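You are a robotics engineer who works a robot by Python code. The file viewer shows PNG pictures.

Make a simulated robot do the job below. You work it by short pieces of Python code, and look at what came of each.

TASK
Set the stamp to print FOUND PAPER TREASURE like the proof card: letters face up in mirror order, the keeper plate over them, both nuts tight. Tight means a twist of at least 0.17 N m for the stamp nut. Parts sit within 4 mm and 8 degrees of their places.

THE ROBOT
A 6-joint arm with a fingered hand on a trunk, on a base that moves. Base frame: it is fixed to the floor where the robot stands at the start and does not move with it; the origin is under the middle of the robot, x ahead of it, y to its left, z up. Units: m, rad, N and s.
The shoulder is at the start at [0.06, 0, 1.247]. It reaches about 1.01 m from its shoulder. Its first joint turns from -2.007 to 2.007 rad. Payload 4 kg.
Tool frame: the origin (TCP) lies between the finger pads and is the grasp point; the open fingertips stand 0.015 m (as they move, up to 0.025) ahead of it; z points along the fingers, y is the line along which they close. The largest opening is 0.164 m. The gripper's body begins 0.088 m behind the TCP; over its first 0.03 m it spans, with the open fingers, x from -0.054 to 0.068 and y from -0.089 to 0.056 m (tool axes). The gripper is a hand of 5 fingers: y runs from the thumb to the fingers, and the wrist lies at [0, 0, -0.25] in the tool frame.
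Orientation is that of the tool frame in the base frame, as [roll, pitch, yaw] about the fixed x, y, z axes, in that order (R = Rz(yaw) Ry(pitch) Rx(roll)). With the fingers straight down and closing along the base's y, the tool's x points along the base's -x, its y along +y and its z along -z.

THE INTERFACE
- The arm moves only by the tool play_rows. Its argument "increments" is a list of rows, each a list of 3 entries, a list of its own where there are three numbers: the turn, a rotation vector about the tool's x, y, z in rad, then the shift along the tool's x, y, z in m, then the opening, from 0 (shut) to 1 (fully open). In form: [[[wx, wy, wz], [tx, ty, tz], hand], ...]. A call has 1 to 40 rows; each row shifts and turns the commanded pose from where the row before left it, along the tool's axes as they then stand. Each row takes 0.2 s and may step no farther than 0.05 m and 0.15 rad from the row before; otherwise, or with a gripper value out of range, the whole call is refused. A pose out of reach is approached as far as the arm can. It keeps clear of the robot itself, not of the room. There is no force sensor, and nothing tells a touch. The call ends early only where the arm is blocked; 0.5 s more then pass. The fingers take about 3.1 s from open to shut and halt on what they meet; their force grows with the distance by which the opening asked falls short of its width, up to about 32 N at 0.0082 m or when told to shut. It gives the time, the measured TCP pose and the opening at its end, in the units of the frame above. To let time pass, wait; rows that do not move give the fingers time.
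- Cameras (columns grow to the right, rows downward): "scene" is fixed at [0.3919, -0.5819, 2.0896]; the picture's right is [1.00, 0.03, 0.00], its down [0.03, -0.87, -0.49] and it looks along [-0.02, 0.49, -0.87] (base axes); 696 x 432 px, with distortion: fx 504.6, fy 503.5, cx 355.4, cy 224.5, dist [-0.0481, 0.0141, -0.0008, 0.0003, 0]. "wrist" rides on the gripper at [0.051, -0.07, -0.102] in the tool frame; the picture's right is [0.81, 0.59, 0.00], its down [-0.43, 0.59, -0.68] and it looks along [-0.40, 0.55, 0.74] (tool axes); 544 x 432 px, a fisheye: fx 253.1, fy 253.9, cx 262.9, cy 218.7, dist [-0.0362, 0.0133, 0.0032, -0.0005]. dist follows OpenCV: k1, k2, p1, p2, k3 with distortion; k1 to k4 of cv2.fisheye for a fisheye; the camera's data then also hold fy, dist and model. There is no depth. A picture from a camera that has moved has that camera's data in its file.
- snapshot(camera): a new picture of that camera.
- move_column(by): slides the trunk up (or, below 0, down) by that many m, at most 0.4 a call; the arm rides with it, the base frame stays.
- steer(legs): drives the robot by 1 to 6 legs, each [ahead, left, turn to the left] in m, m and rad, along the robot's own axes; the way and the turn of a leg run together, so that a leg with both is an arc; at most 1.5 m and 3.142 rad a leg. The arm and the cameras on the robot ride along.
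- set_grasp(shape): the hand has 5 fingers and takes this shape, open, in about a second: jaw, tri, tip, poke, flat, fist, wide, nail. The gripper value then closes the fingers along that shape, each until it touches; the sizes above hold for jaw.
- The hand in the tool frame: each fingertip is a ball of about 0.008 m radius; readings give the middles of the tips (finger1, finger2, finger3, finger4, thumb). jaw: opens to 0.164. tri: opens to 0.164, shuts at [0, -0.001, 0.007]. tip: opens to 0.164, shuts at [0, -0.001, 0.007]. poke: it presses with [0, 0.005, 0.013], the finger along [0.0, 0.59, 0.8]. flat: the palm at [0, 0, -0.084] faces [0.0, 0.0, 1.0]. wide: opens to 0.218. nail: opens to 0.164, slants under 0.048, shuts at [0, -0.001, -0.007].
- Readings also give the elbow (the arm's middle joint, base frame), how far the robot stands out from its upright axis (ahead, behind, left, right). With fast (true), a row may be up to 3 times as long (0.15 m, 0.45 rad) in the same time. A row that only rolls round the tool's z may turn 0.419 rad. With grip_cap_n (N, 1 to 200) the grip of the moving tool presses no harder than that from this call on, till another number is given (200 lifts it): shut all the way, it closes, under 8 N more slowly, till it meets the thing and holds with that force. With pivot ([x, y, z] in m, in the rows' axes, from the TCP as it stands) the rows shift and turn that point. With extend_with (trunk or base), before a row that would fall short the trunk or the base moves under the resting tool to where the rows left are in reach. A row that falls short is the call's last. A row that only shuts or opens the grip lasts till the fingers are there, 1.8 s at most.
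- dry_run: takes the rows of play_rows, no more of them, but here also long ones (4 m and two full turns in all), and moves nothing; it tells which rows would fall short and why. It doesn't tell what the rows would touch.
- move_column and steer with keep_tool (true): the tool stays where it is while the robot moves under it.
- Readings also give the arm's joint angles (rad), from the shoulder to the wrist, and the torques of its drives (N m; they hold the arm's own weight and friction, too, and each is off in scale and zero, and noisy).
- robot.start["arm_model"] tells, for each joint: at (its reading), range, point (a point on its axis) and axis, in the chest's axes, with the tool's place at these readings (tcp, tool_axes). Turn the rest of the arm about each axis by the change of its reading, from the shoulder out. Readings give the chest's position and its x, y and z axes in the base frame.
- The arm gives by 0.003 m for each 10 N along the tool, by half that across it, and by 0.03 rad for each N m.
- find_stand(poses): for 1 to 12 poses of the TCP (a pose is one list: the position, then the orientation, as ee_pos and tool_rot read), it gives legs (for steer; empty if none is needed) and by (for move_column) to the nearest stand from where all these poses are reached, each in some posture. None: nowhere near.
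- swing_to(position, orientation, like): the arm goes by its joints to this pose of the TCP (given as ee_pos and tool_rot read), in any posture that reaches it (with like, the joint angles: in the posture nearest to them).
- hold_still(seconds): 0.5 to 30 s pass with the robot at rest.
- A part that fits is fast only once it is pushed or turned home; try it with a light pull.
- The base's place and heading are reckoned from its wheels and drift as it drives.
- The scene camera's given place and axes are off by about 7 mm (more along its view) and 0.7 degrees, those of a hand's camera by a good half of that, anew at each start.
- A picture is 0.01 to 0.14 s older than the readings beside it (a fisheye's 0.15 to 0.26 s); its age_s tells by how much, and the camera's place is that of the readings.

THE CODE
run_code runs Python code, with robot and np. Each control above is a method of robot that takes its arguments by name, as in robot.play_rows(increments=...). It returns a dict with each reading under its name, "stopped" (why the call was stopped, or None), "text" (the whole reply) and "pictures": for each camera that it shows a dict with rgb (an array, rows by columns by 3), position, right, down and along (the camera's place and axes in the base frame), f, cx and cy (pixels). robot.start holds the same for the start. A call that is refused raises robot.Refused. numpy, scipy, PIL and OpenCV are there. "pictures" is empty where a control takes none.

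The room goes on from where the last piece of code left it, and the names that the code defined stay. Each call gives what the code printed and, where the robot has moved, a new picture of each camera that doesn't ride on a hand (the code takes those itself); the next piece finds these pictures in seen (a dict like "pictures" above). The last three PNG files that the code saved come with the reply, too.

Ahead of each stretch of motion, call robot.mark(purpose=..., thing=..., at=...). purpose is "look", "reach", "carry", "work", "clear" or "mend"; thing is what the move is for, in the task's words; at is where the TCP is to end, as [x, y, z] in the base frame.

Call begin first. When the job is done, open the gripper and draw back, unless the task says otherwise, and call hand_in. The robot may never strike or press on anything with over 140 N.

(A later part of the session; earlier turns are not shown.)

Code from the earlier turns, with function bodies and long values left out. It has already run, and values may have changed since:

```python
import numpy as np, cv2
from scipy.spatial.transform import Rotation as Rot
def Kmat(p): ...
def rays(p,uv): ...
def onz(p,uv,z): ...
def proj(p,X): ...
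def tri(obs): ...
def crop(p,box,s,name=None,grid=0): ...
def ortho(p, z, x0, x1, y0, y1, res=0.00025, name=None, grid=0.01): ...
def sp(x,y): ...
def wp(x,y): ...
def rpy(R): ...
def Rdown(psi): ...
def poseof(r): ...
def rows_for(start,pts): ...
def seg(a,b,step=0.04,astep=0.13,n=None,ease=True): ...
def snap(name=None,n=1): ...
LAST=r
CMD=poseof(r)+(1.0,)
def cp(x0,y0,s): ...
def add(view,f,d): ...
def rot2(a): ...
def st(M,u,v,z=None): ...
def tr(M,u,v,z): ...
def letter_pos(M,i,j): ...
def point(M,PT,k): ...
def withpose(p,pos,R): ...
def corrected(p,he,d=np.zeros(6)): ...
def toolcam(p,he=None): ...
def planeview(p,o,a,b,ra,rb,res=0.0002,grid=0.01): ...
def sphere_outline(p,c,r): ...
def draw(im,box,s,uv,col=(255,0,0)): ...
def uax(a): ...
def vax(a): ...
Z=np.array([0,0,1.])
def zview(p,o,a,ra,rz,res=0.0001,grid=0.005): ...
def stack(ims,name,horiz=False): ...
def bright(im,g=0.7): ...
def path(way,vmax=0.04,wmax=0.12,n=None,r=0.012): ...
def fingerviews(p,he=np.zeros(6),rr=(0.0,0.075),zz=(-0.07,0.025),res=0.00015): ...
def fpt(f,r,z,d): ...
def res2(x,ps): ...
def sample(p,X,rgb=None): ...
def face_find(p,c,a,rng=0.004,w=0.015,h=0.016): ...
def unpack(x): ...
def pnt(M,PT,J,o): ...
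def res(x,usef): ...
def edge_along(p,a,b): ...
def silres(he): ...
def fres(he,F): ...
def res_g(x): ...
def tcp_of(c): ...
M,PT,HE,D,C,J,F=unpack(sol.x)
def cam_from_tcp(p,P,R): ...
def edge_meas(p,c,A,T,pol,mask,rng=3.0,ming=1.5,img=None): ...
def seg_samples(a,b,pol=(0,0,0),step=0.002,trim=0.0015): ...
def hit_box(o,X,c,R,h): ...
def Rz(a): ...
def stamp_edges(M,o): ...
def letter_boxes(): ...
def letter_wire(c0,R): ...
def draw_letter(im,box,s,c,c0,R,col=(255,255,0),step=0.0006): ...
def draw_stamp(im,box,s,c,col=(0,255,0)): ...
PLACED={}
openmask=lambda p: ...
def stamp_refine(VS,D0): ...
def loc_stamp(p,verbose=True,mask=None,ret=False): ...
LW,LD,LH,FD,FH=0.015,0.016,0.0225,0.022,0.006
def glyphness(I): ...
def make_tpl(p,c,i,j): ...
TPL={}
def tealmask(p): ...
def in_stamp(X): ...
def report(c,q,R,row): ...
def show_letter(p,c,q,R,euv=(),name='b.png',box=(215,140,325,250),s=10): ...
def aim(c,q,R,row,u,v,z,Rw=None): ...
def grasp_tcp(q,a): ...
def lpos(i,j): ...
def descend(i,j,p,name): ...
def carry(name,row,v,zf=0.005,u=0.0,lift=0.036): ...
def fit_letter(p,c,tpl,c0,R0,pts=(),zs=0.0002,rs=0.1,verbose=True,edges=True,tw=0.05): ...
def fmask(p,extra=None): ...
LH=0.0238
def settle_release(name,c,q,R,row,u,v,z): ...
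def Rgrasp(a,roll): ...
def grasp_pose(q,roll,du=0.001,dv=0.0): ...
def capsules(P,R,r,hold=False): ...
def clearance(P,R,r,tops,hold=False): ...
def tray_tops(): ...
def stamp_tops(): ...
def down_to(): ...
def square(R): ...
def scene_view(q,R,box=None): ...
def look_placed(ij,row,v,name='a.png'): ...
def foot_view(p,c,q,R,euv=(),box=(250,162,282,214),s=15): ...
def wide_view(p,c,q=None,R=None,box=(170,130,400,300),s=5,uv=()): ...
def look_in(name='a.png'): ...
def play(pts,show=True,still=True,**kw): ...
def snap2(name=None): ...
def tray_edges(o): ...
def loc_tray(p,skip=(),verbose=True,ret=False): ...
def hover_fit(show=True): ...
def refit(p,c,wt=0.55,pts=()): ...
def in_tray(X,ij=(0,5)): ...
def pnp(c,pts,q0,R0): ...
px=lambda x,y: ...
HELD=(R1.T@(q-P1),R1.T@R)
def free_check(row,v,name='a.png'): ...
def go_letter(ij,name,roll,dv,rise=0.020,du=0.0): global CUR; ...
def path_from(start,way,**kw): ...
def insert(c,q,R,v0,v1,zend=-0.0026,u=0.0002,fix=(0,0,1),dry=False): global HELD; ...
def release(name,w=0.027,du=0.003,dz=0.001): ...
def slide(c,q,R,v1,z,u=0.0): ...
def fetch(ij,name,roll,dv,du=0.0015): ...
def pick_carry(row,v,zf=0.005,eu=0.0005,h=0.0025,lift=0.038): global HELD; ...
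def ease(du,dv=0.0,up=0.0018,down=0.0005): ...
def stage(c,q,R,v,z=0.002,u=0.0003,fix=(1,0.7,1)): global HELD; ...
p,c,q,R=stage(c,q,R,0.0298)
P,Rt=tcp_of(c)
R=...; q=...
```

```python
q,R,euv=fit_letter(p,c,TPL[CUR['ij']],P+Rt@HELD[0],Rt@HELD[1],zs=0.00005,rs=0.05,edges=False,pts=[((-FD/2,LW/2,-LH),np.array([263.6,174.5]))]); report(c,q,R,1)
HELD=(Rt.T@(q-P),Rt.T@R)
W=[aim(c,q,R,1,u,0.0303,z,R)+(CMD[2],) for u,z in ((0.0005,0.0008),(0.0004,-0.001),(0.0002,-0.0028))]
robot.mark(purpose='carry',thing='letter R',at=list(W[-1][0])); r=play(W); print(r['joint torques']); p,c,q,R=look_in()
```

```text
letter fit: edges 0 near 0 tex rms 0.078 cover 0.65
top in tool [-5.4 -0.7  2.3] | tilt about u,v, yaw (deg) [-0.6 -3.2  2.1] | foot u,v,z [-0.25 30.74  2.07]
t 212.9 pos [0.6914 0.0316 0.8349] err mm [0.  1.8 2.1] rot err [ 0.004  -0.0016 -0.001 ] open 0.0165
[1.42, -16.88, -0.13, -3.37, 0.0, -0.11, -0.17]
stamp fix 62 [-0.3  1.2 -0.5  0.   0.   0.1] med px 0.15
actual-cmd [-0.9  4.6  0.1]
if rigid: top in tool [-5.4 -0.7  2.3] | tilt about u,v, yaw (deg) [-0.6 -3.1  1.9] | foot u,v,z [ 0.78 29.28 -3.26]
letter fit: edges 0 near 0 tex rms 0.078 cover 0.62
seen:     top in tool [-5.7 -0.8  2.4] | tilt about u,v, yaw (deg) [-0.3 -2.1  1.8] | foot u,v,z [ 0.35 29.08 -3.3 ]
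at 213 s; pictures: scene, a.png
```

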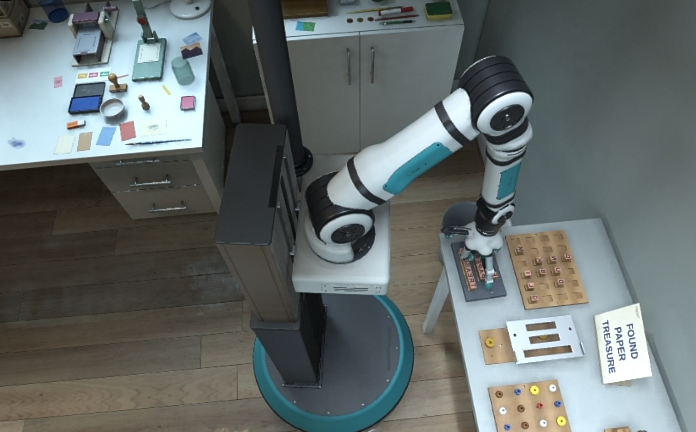

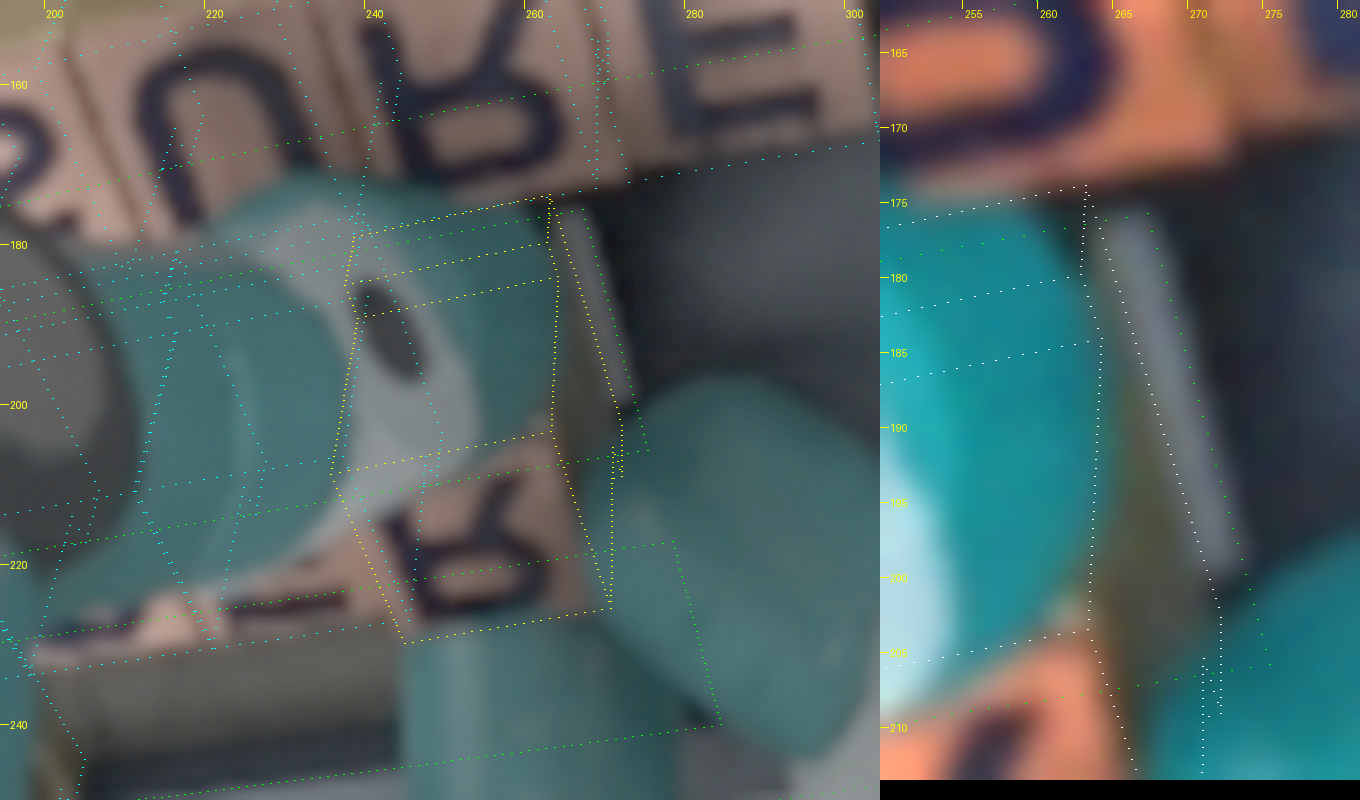

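```python
r=release('R',w=0.0235,du=0.002,dz=0.002); p,c,q,R,ft=free_check(1,0.0298)
Pg,Rg=grasp_pose(lpos(0,2),-6,dv=0); print(clearance(Pg,Rg,0.0197,tray_tops()),clearance(Pg,Rg,0.0165,tray_tops(),True))
```

```text
open 214.4 0.0233 [[0.0922, -0.0298, 0.004], [0.0085, 0.0116, 0.0053], [-0.0104, 0.0144, 0.0052], [-0.0913, -0.0304, 0.0037], [0.0, -0.0172, 0.0051]]
stamp fix 62 [-1.   1.  -0.3  0.   0.   0.1] med px 0.18
letter fit: edges 0 near 0 tex rms 0.07 cover 0.81
top in tool [-4.2 -1.6  5.9] | tilt about u,v, yaw (deg) [-0.   0.2  0. ] | foot u,v,z [-0.22 29.66 -5.55]
f1 [-63.1  78.3  -1.4] f2 [ 7.2 16.8  0.3] f3 [17.   0.4  1. ] f4 [  6.5 -91.4   4.9] th [-16.2  -2.1   0.6] 
[('t', (1, 2), 2.5), ('f3', (0, 2), 1.8)] [('t', (0, 2), 0.7), ('f3', (0, 2), -1.3)]
at 215 s; pictures: scene, a.png
```

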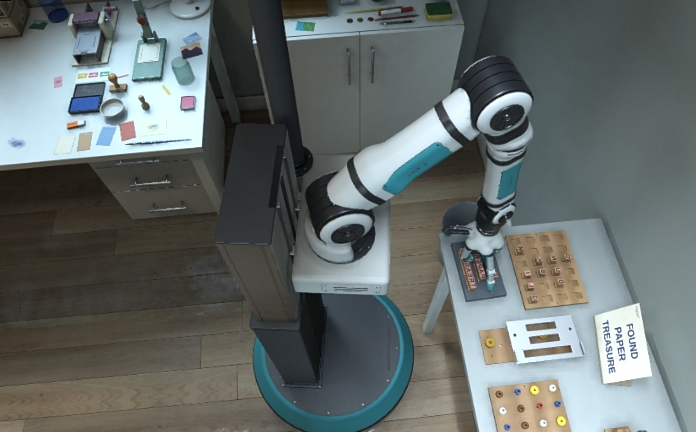

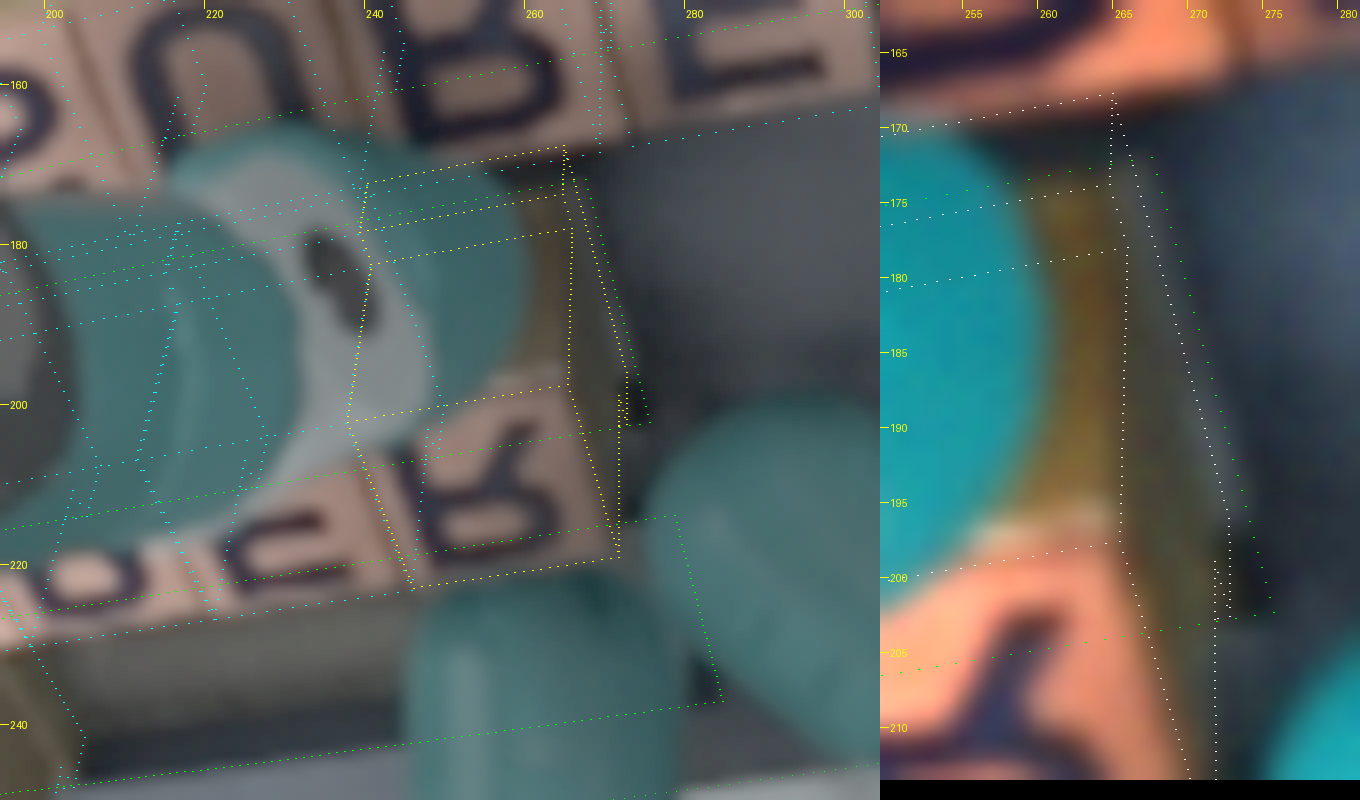

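```python
PLACED[(1,4)]=0.0297
CMD=(CMD[0],CMD[1],0.027/0.164)
fetch((0,2),'O',0,0,du=0.001)
```

```text
clearance [('t', (1, 2), 2.7), ('f3', (0, 2), 1.8)]
t 217.6 pos [0.9474 0.0398 0.853 ] err mm [0.9 1.1 2.5] rot err [-0.0028 -0.0032  0.0014] open 0.0233
[[0.1135, -0.0372, -0.0113], [0.0109, 0.0161, 0.0069], [-0.0113, 0.0162, 0.0064], [-0.1105, -0.0363, -0.0076], [0.0, -0.0194, 0.0049]]
empty True
tray fix 8 38 [-0.7 -0.4 -0.   0.2  0.5  0.5] med 0.27
actual-cmd [-0.6  3.5  1.8] move [  0.9  -0.9 -21. ]
t 218.8 pos [0.9488 0.0406 0.8277] err mm [ 1.4  2.8 -1.8] rot err [-0.0024 -0.0041  0.0014] open 0.0233
tray fix 3 34 [-1.2 -0.4  0.4  0.2  0.1  0. ] med 0.14
letter from pinch u,v,z [-2.   1.3  5.4] 0.82 0.0
at 219 s; pictures: scene, a.png
```

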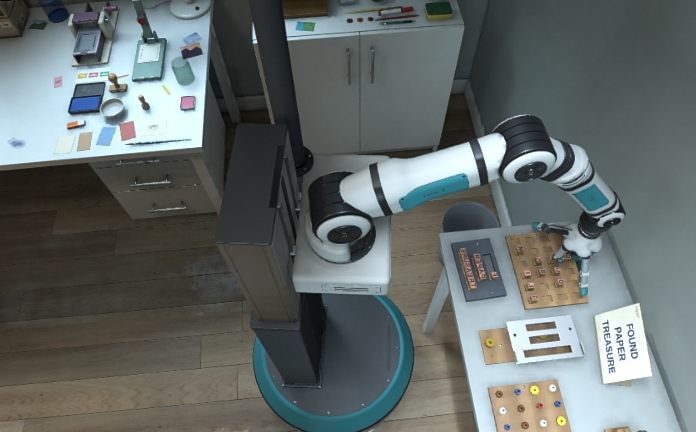

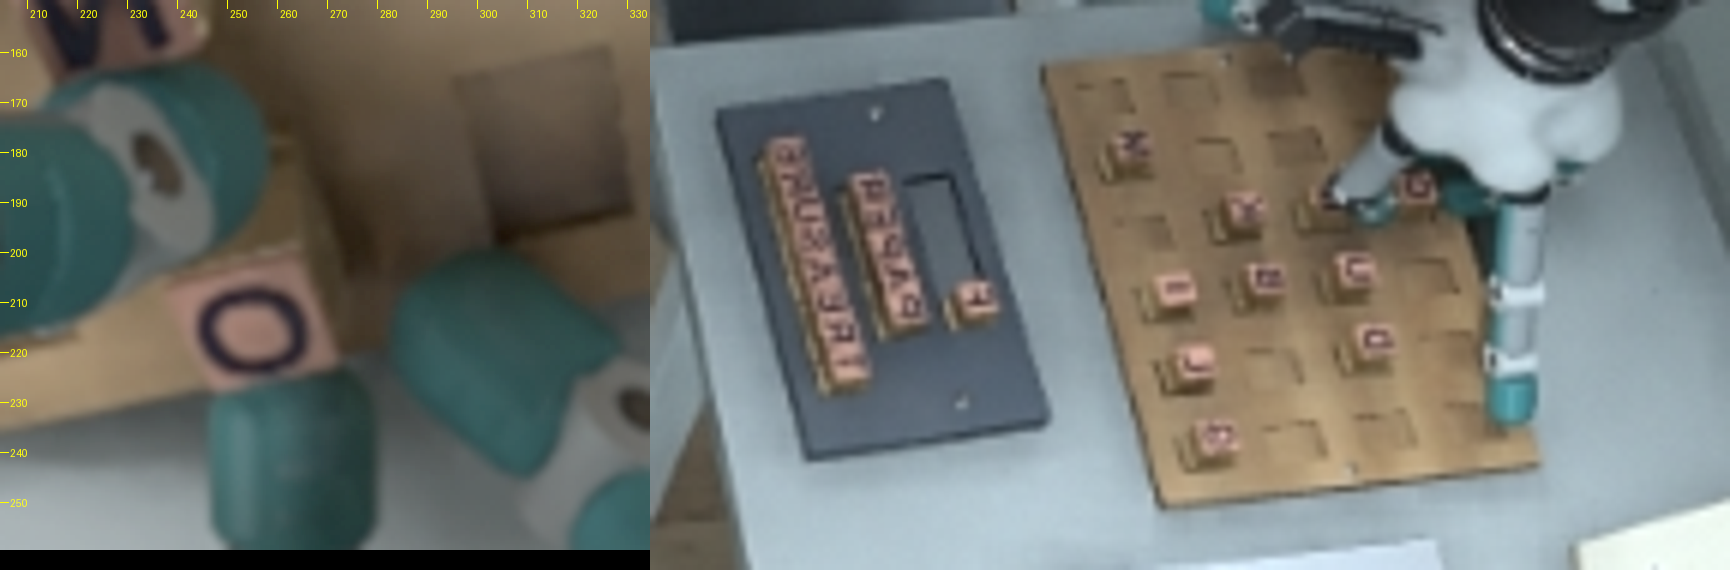

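```python
pick_carry(0,-0.003); p,c,q,R=hover_fit(); insert(c,q,R,-0.003,-0.003,zend=-0.0026,dry=True)
```

```text
grip 220.3 0.0207 [[0.1, -0.0329, 0.0005], [0.0056, 0.007, 0.0018], [-0.0091, 0.0133, 0.0047], [-0.0995, -0.032, 0.0002], [-0.0005, -0.0116, 0.0032]]
t 224.2 pos [0.7305 0.0073 0.8432] err mm [0.8 2.4 1.3] rot err [ 0.     -0.0041 -0.0013] open 0.0195
[[0.0878, -0.0295, 0.0051], [0.0045, 0.0091, 0.0031], [-0.0092, 0.0116, 0.0049], [-0.0949, -0.0308, 0.0034], [0.0005, -0.0123, 0.0043]] [1.22, -17.94, -0.06, -4.03, 0.07, -0.01, -0.13]
stamp fix 92 [-1.1 -0.   0.  -0.1  0.  -1.1] med px 0.19
actual-cmd [-0.3  3.3 -0.1] expected top in tool [-5.8  0.5  2.2] open 0.0195
letter fit: edges 25 near 5 tex rms 0.057 cover 0.59
top in tool [-6.   0.6  2.2] | tilt about u,v, yaw (deg) [ 1.   1.9 -3.4] | foot u,v,z [ 0.09 -3.06  5.53]
top.n 2.81 -> thumb says dz -0.54
letter fit: edges 25 near 5 tex rms 0.054 cover 0.58
top in tool [-5.8  0.4  1.9] | tilt about u,v, yaw (deg) [ 1.   2.  -3.9] | foot u,v,z [-0.19 -2.97  5.82]
clear [('t', (1, 1), -1.3), ('t', (1, 2), -1.9)] f4 [ 39. -92.  18.] stud gap 17.0
clear [('t', (1, 1), -1.3), ('t', (1, 2), -1.9)] f4 [ 39. -92.  18.] stud gap 17.0
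at 224 s; pictures: scene, a.png
```

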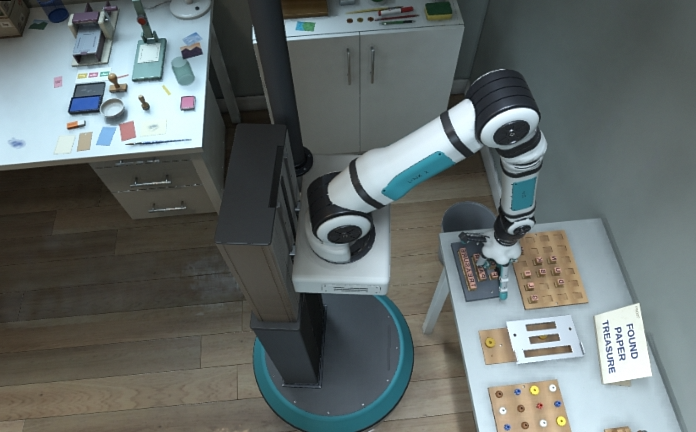

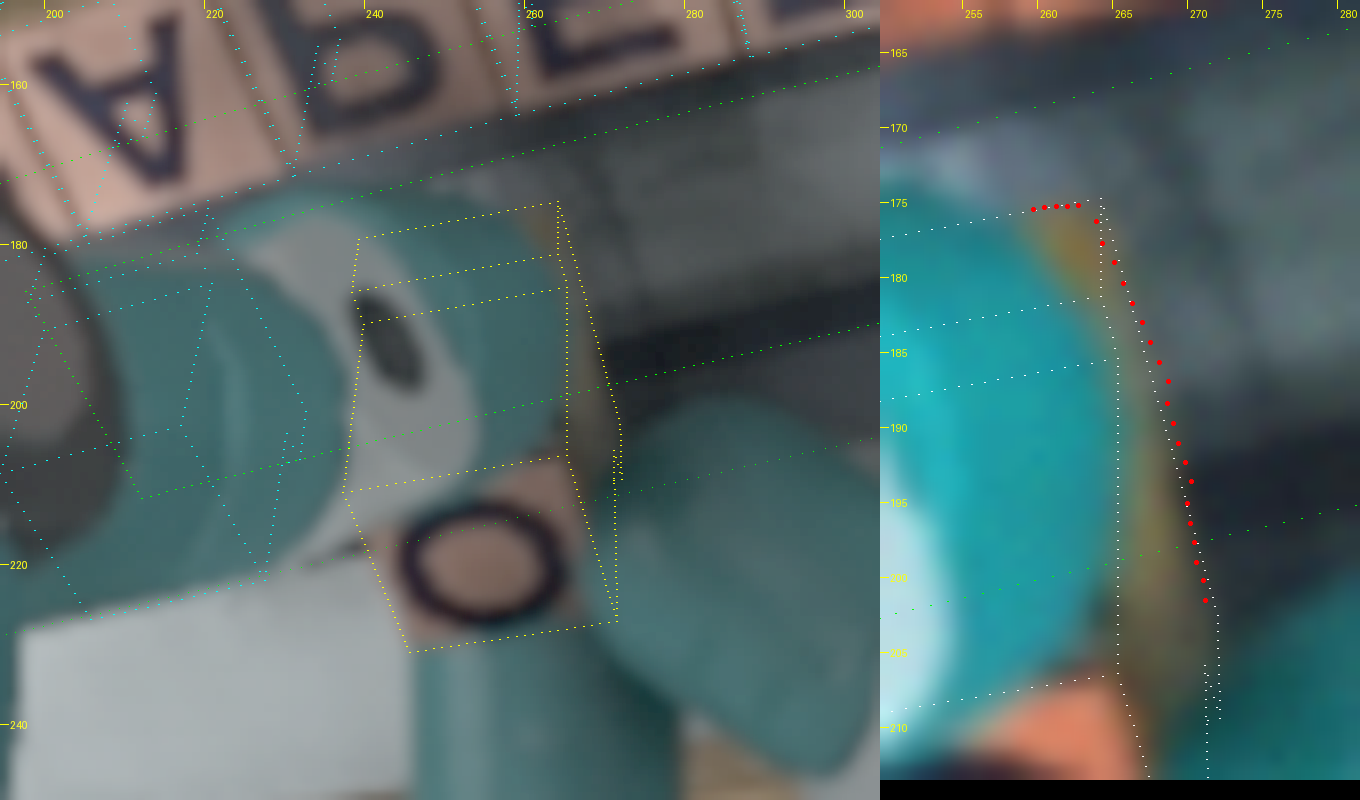

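```python
r=insert(c,q,R,-0.003,-0.003,zend=-0.0026,u=0.0002); p,c,q,R=look_in()
```

```text
clear [('t', (1, 1), -1.3), ('t', (1, 2), -1.9)] f4 [ 39. -92.  18.] stud gap 17.0
clear [('t', (1, 1), -1.3), ('t', (1, 2), -1.9)] f4 [ 39. -92.  18.] stud gap 17.0
t 225.7 pos [0.7305 0.006  0.8341] err mm [1.2 1.3 0.6] rot err [-0.0012 -0.0015 -0.0068] open 0.02
[1.09, -17.77, -0.04, -3.73, 0.13, 0.06, -0.14]
stamp fix 35 [-1.   0.2 -1.4  0.   0.   0. ] med px 0.08
actual-cmd [-0.5  3.  -0.3]
if rigid: top in tool [-5.8  0.4  1.9] | tilt about u,v, yaw (deg) [ 0.9  2.1 -0.4] | foot u,v,z [-0.66 -3.33 -2.8 ]
letter fit: edges 0 near 0 tex rms 0.058 cover 0.66
seen:     top in tool [-5.1 -0.7  1.9] | tilt about u,v, yaw (deg) [ 0.2  1.5 -0.5] | foot u,v,z [-1.63 -3.42 -2.79]
at 226 s; pictures: scene, a.png
```

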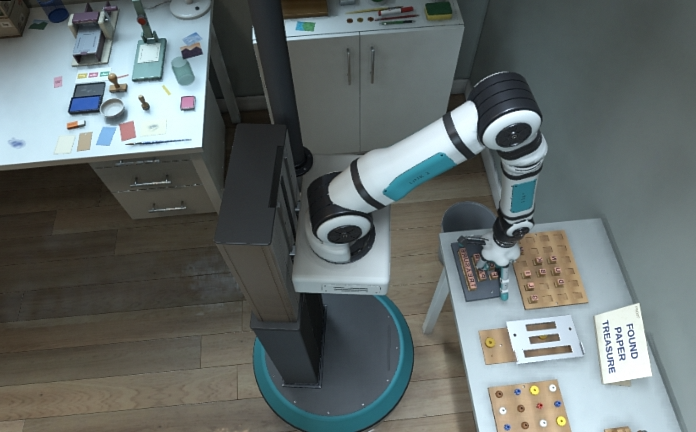

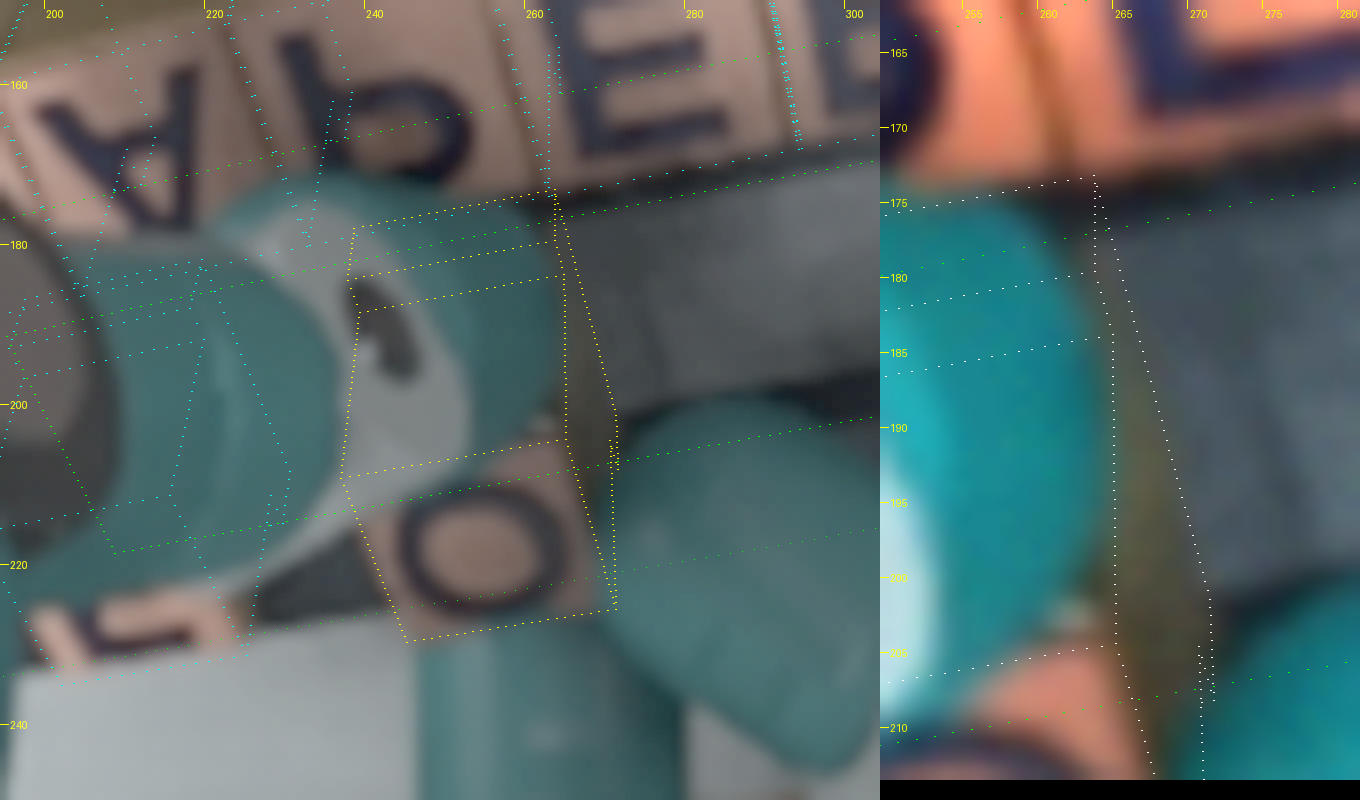

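```python
r=release('O',w=0.0275,du=0.004,dz=0.002); p,c,q,R,ft=free_check(0,-0.0033)
for ij,dv in (((1,3),0.003),((1,2),0),((1,4),0)):
    Pg,Rg=grasp_pose(lpos(*ij),0,dv=dv); print(ij,clearance(Pg,Rg,0.0197,tray_tops()),clearance(Pg,Rg,0.0165,tray_tops(),True))
```

```text
open 227.6 0.0264 [[0.1029, -0.0327, -0.0029], [0.0104, 0.0162, 0.0064], [-0.0121, 0.0165, 0.0064], [-0.1032, -0.0334, -0.0022], [0.0003, -0.0197, 0.0057]]
stamp fix 89 [ 0.4  0.7 -0.3  0.  -0.  -0.9] med px 0.18
letter fit: edges 0 near 0 tex rms 0.082 cover 0.89
top in tool [-3.5 -3.3  6. ] | tilt about u,v, yaw (deg) [0.1 0.4 0.1] | foot u,v,z [ 0.19 -3.03 -5.55]
f1 [-67.3  87.2   8.9] f2 [13.1 20.2 -0.4] f3 [22.  -0.5 -0.4] f4 [  10.5 -103.7    8.3] th [-16.2  -2.8   0.3] 
(1, 3) [('t', (2, 3), 1.2), ('f2', (1, 2), 0.0), ('f3', (1, 3), 1.8)] [('t', (1, 3), 0.7), ('f2', (1, 2), 0.9), ('f2', (1, 3), 0.2), ('f3', (1, 3), -1.3)]
(1, 2) [('t', (2, 2), 2.8), ('f3', (1, 2), 1.8)] [('t', (1, 2), 0.7), ('f3', (1, 2), -1.3), ('f4', (1, 4), 0.3)]
(1, 4) [('f2', (1, 3), -1.8), ('f3', (1, 4), 1.8)] [('t', (1, 4), 0.7), ('f2', (1, 3), -1.2), ('f3', (1, 4), -1.3), ('f1', (2, 2), -0.6)]
at 228 s; pictures: scene, a.png
```

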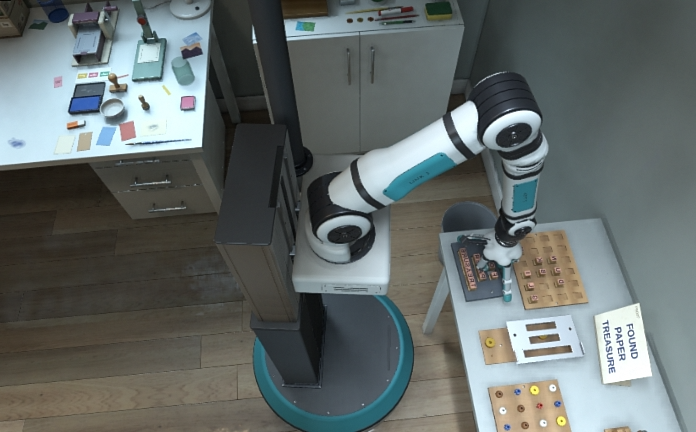

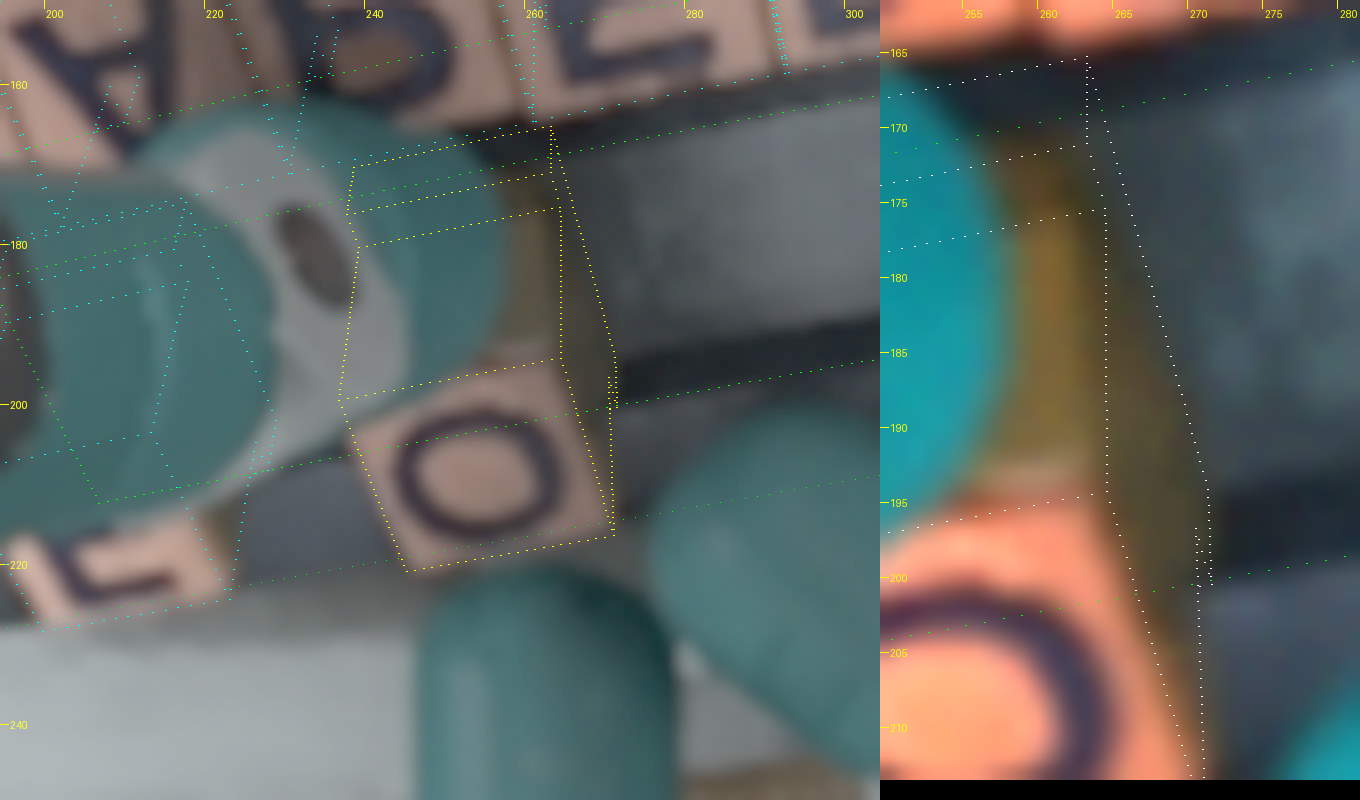

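```python
PLACED[(0,1)]=-0.003
go_letter((1,3),'U',0,0.003,du=0.0)
p=snap(None,6); c=loc_tray(p,skip=[(2,3)])
for ij in ((2,3),(2,2),(1,2),(1,3),(1,4),(3,3),(3,4),(3,1)):
    Y,sc,cv=face_find(c,lpos(*ij)-0.0007*Z,M['ta'],rng=0.006)
    if Y is not None: print(ij,(in_tray(Y,ij)*1e3).round(1),round(sc,2),round(cv,2))
stack([crop(p,(0,0,544,432),2)],'a.png',True)
```

```text
clearance [('t', (2, 3), 1.2), ('f2', (1, 2), 0.0), ('f3', (1, 3), 1.8)]
t 230.5 pos [ 0.91   -0.0051  0.8508] err mm [-0.2  0.7  0.3] rot err [-0.0024 -0.0041 -0.0026] open 0.0241
[[0.11, -0.0357, -0.0084], [0.0116, 0.0163, 0.0066], [-0.0123, 0.016, 0.0068], [-0.1111, -0.0361, -0.0087], [0.0003, -0.0197, 0.0057]]
tray fix 6 49 [-1.6  0.8 -0.5  0.2  0.4 -0.1] med 0.22
(2, 3) [-1.1 -0.  -0.7] 0.75 0.0
(2, 2) [ 1.2 -0.3 -0.7] 0.75 0.0
(1, 2) [-0.7 -0.3 -0.7] 0.66 0.0
(1, 3) [ 1.1  0.1 -0.7] 0.58 0.12
(1, 4) [ 0.7  0.8 -0.7] 0.08 0.65
(3, 3) [ 0.1  0.1 -0.7] 0.73 0.0
(3, 4) [-0.1  0.3 -0.7] 0.73 0.0
(3, 1) [-1.1  0.4 -0.7] 0.69 0.0
at 230 s; pictures: scene, a.png
```

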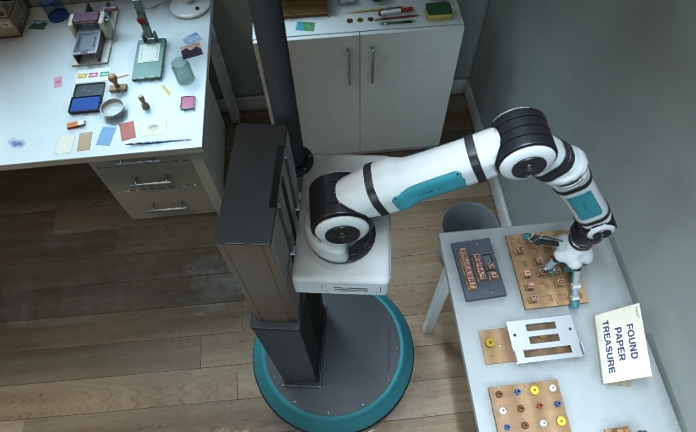

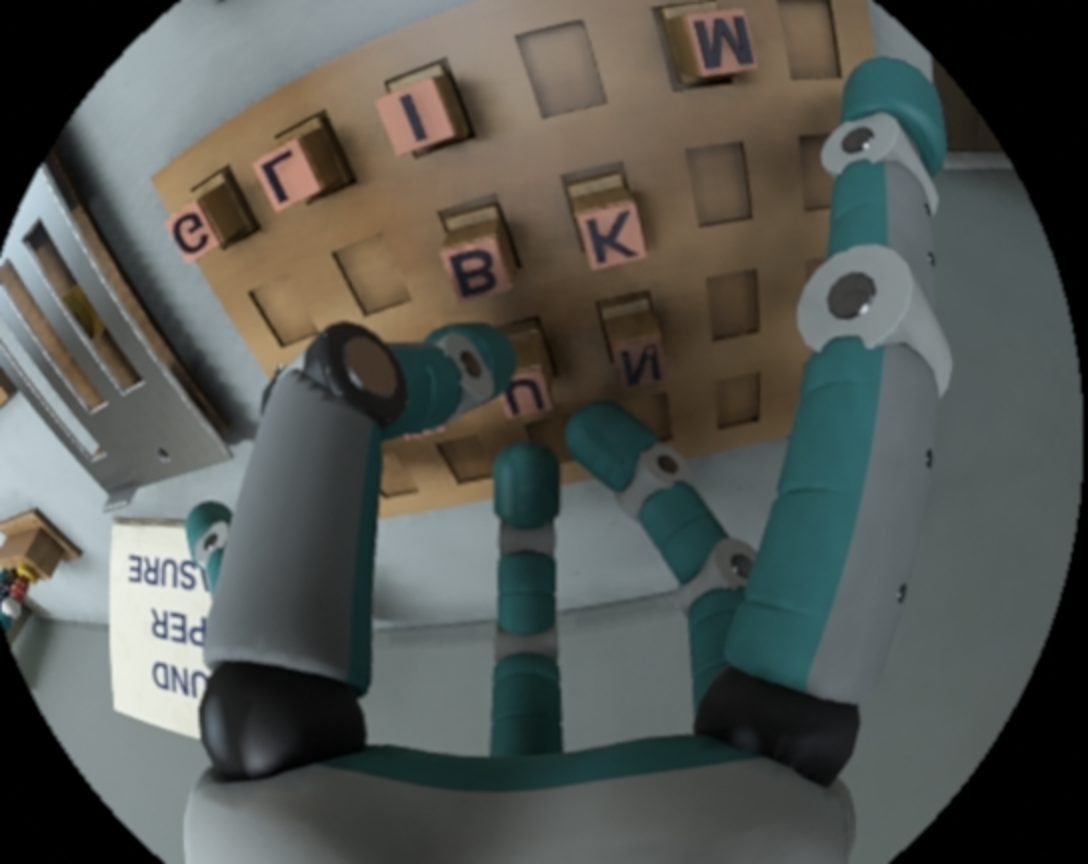

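```python
im=down_to(); s=robot.snapshot(camera='scene')['pictures']['scene']; stack([im,crop(s,(440,225,620,320),6)],'a.png',True)
```

```text
tray fix 7 49 [-1.5  0.9 -0.5  0.2  0.5 -0.1] med 0.3
actual-cmd [-1.1  2.5 -0.7] move [  1.4   0.1 -18.5]
t 231.8 pos [ 0.9116 -0.0047  0.8307] err mm [-0.1  0.9 -1.3] rot err [-0.0019 -0.005  -0.0026] open 0.0241
tray fix 5 45 [ 0.1 -1.1 -0.8  0.3  0.4  0.1] med 0.17
letter from pinch u,v,z [0.7 3.2 3.3] 0.78 0.01
at 232 s; pictures: scene, a.png
```

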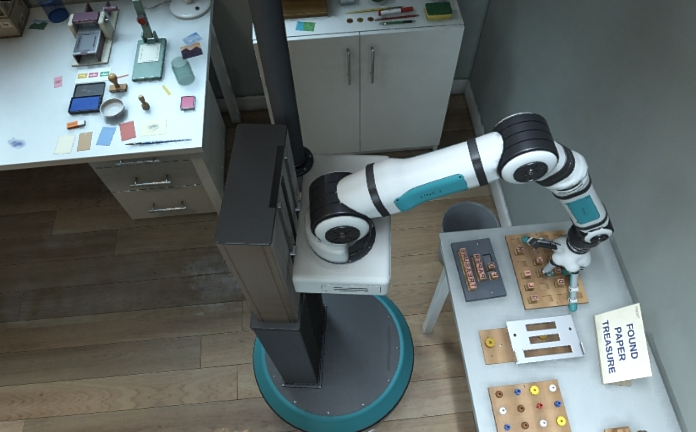

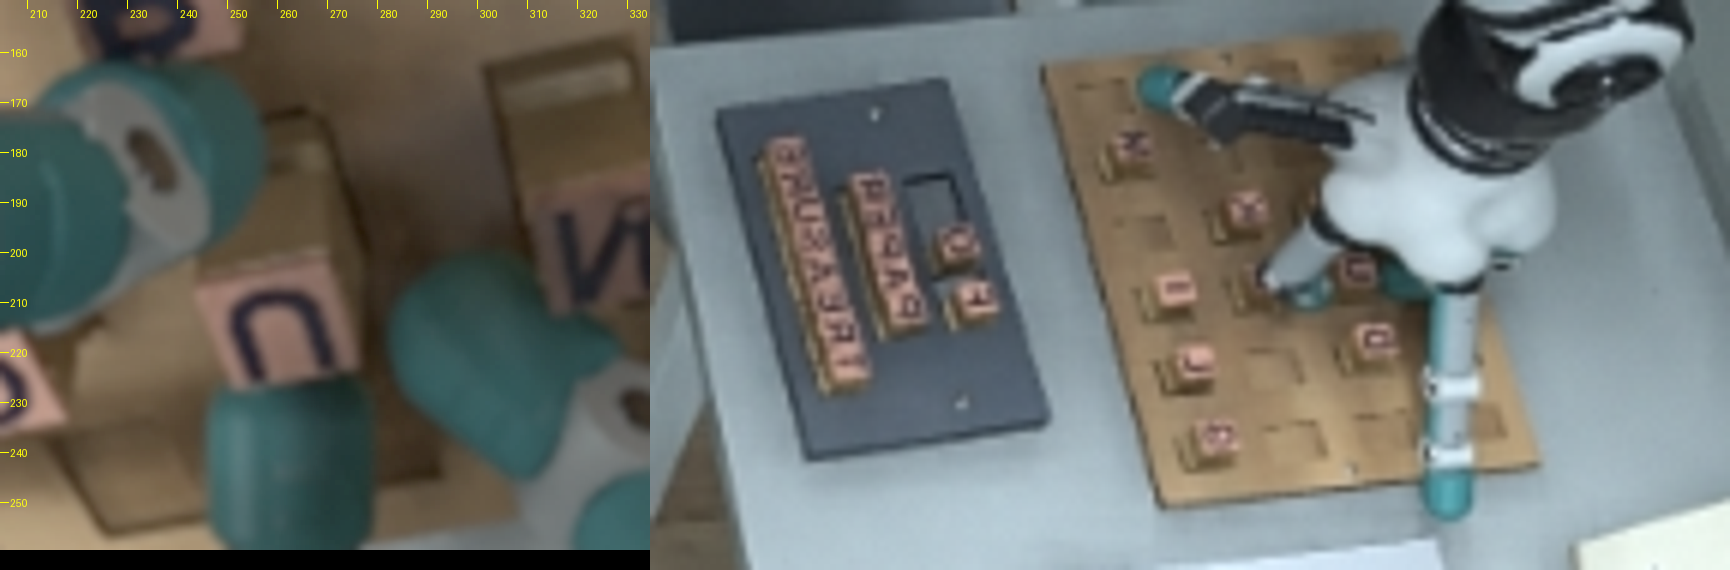

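```python
pick_carry(0,0.0172); p,c,q,R=hover_fit(); insert(c,q,R,0.0155,-0.001,zend=-0.0026,dry=True)
```

```text
grip 233.7 0.0182 [[0.0985, -0.0318, 0.0], [0.007, 0.0072, 0.0027], [-0.0081, 0.0118, 0.006], [-0.0958, -0.0305, 0.0014], [-0.0001, -0.0138, 0.0042]]
t 237.1 pos [0.7277 0.0275 0.8413] err mm [ 1.7  2.7 -0.6] rot err [-0.002  -0.0005 -0.0023] open 0.0187
[[0.089, -0.0289, 0.005], [0.0063, 0.0079, 0.0032], [-0.0093, 0.0115, 0.0061], [-0.0891, -0.029, 0.0054], [-0.0001, -0.0138, 0.0042]] [0.89, -17.7, 0.0, -3.88, 0.05, 0.06, -0.1]
stamp fix 113 [-1.2  0.5 -0.8  0.   0.  -1.2] med px 0.18
actual-cmd [-0.   4.6  0.2] expected top in tool [-5.8  0.5  2.2] open 0.0187
letter fit: edges 25 near 5 tex rms 0.054 cover 0.54
top in tool [-5.5 -0.3  2.2] | tilt about u,v, yaw (deg) [2.1 1.2 0. ] | foot u,v,z [-0.17 18.87  5.83]
top.n 1.49 -> thumb says dz 0.91
letter fit: edges 25 near 5 tex rms 0.057 cover 0.54
top in tool [-5.8  0.   2.7] | tilt about u,v, yaw (deg) [ 2.3  1.6 -0.1] | foot u,v,z [ 0.06 18.78  5.34]
clear [('t', (1, 2), 1.7), ('t', (1, 3), -1.3), ('t', (1, 4), 2.5)] f4 [ 33. -74.  19.] stud gap 6.8
clear [('t', (1, 1), 1.0), ('t', (1, 2), -1.1), ('t', (0, 1), 0.8), ('f3', (0, 1), -1.4)] f4 [ 33. -90.  19.] stud gap 12.4
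at 237 s; pictures: scene, a.png
```

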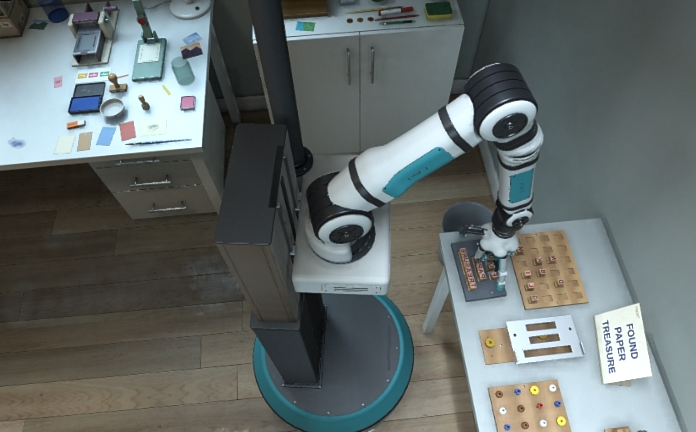

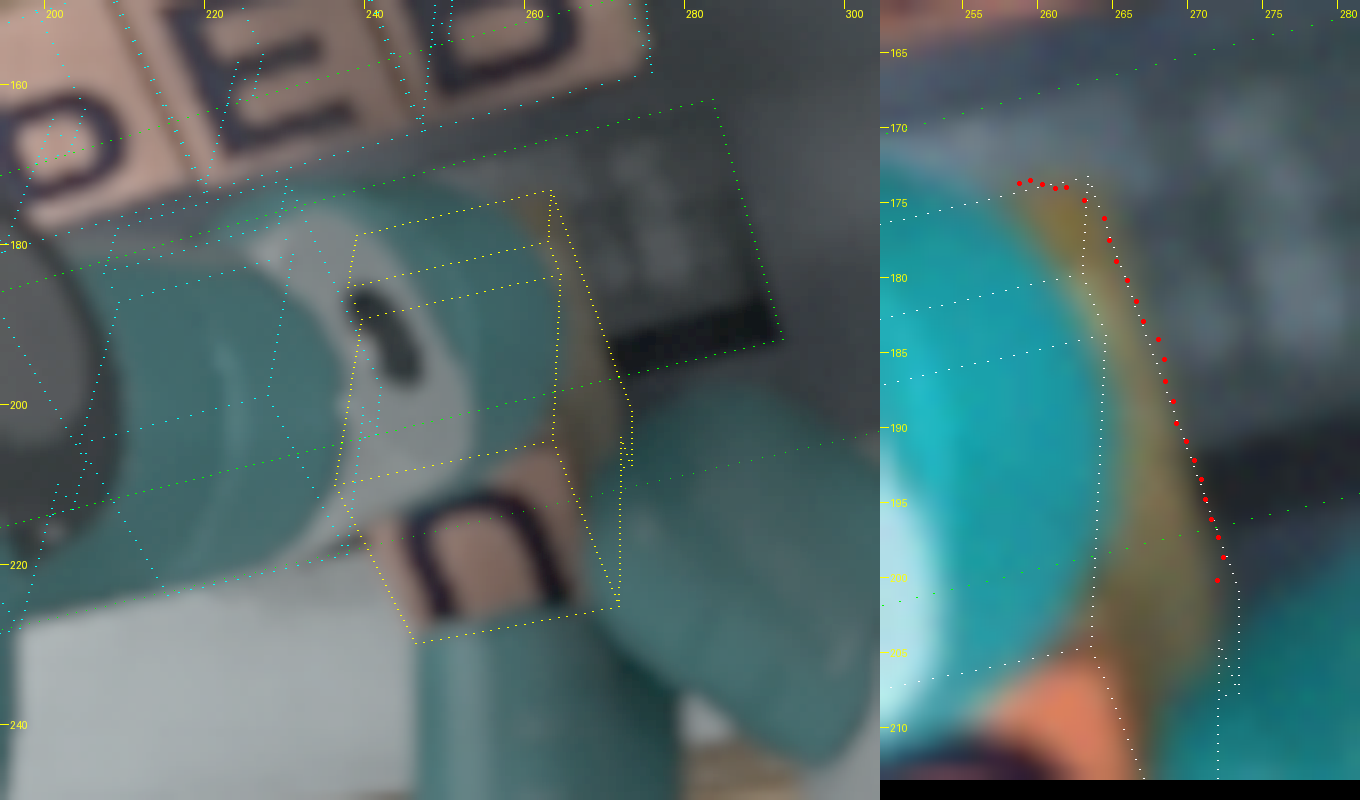

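```python
r=insert(c,q,R,0.016,0.016,zend=-0.0026,u=0.0005); p,c,q,R=look_in()
```

```text
clear [('t', (1, 2), 2.2), ('t', (1, 3), -1.1), ('t', (1, 4), 2.4)] f4 [ 33. -73.  19.] stud gap 7.1
clear [('t', (1, 2), 2.2), ('t', (1, 3), -1.1), ('t', (1, 4), 2.4)] f4 [ 33. -73.  19.] stud gap 7.1
t 238.2 pos [0.7269 0.0256 0.8339] err mm [ 0.4  3.6 -0.1] rot err [-0.0021 -0.0004 -0.0034] open 0.0178
[0.63, -17.15, 0.06, -3.58, 0.03, 0.22, -0.18]
stamp fix 106 [-1.1  0.   1.  -0.1  0.  -3.2] med px 0.18
actual-cmd [-0.4  4.   1.1]
if rigid: top in tool [-5.8  0.   2.7] | tilt about u,v, yaw (deg) [ 2.3  1.5 -0.1] | foot u,v,z [-0.43 15.45 -1.66]
letter fit: edges 0 near 0 tex rms 0.059 cover 0.59
seen:     top in tool [-5.5 -0.2  2.7] | tilt about u,v, yaw (deg) [2.2 1.5 0. ] | foot u,v,z [-0.72 15.69 -1.65]
at 238 s; pictures: scene, a.png
```

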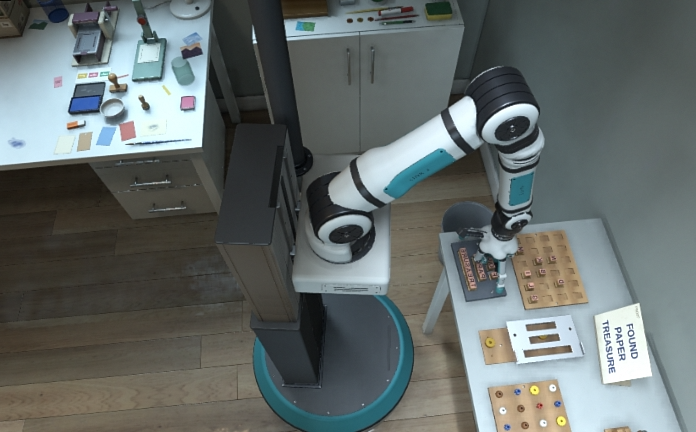

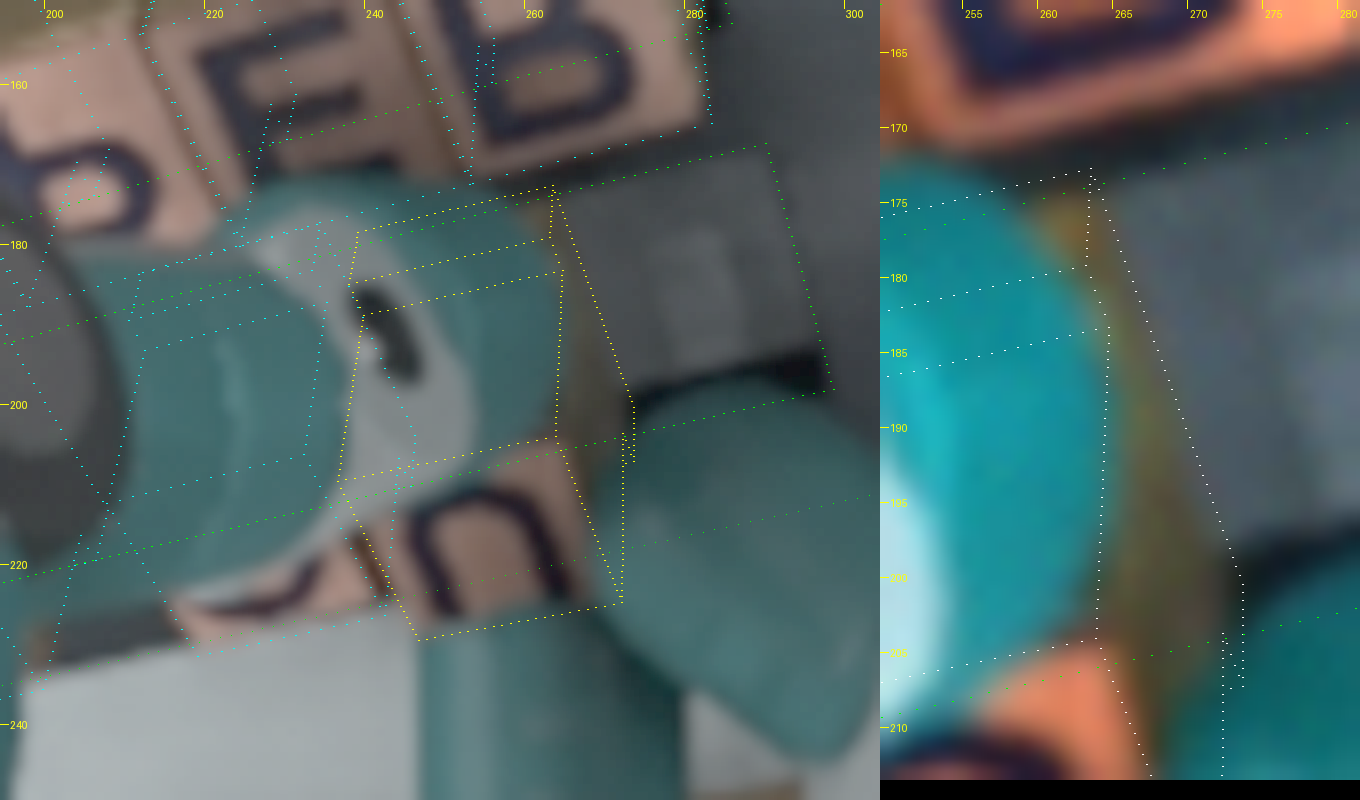

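```python
r=slide(c,q,R,-0.0014,-0.003,u=-0.0001); PLACED[(0,1)]=-0.0161; p,c,q,R=look_in('b.png')
ft=in_stamp(q-R[:,2]*LH)-[M['sp'],0,0]
if ft[2]<-0.002 and abs(ft[0])<0.0015:
    r=release('U',w=0.027,du=0.0035,dz=0.002); p,c,q,R,ft=free_check(0,-0.001)
```

```text
t 239.7 pos [0.7303 0.0084 0.8321] err mm [ 0.1  3.1 -0.5] rot err [-0.0021 -0.0004 -0.0034] open 0.0178
[1.23, -17.51, -0.45, -3.46, 0.05, 0.15, -0.14]
stamp fix 81 [ 0.4 -0.1 -0.7  0.   0.  -1.2] med px 0.11
actual-cmd [-1.4  4.8 -0.8]
if rigid: top in tool [-5.8  0.   2.7] | tilt about u,v, yaw (deg) [ 2.2  1.6 -0.1] | foot u,v,z [-0.7  -0.64 -4.95]
letter fit: edges 0 near 0 tex rms 0.054 cover 0.66
seen:     top in tool [-5.4 -0.7  2.7] | tilt about u,v, yaw (deg) [2.2 1.8 0.3] | foot u,v,z [-1.57 -0.52 -4.94]
at 240 s; pictures: scene, b.png
```

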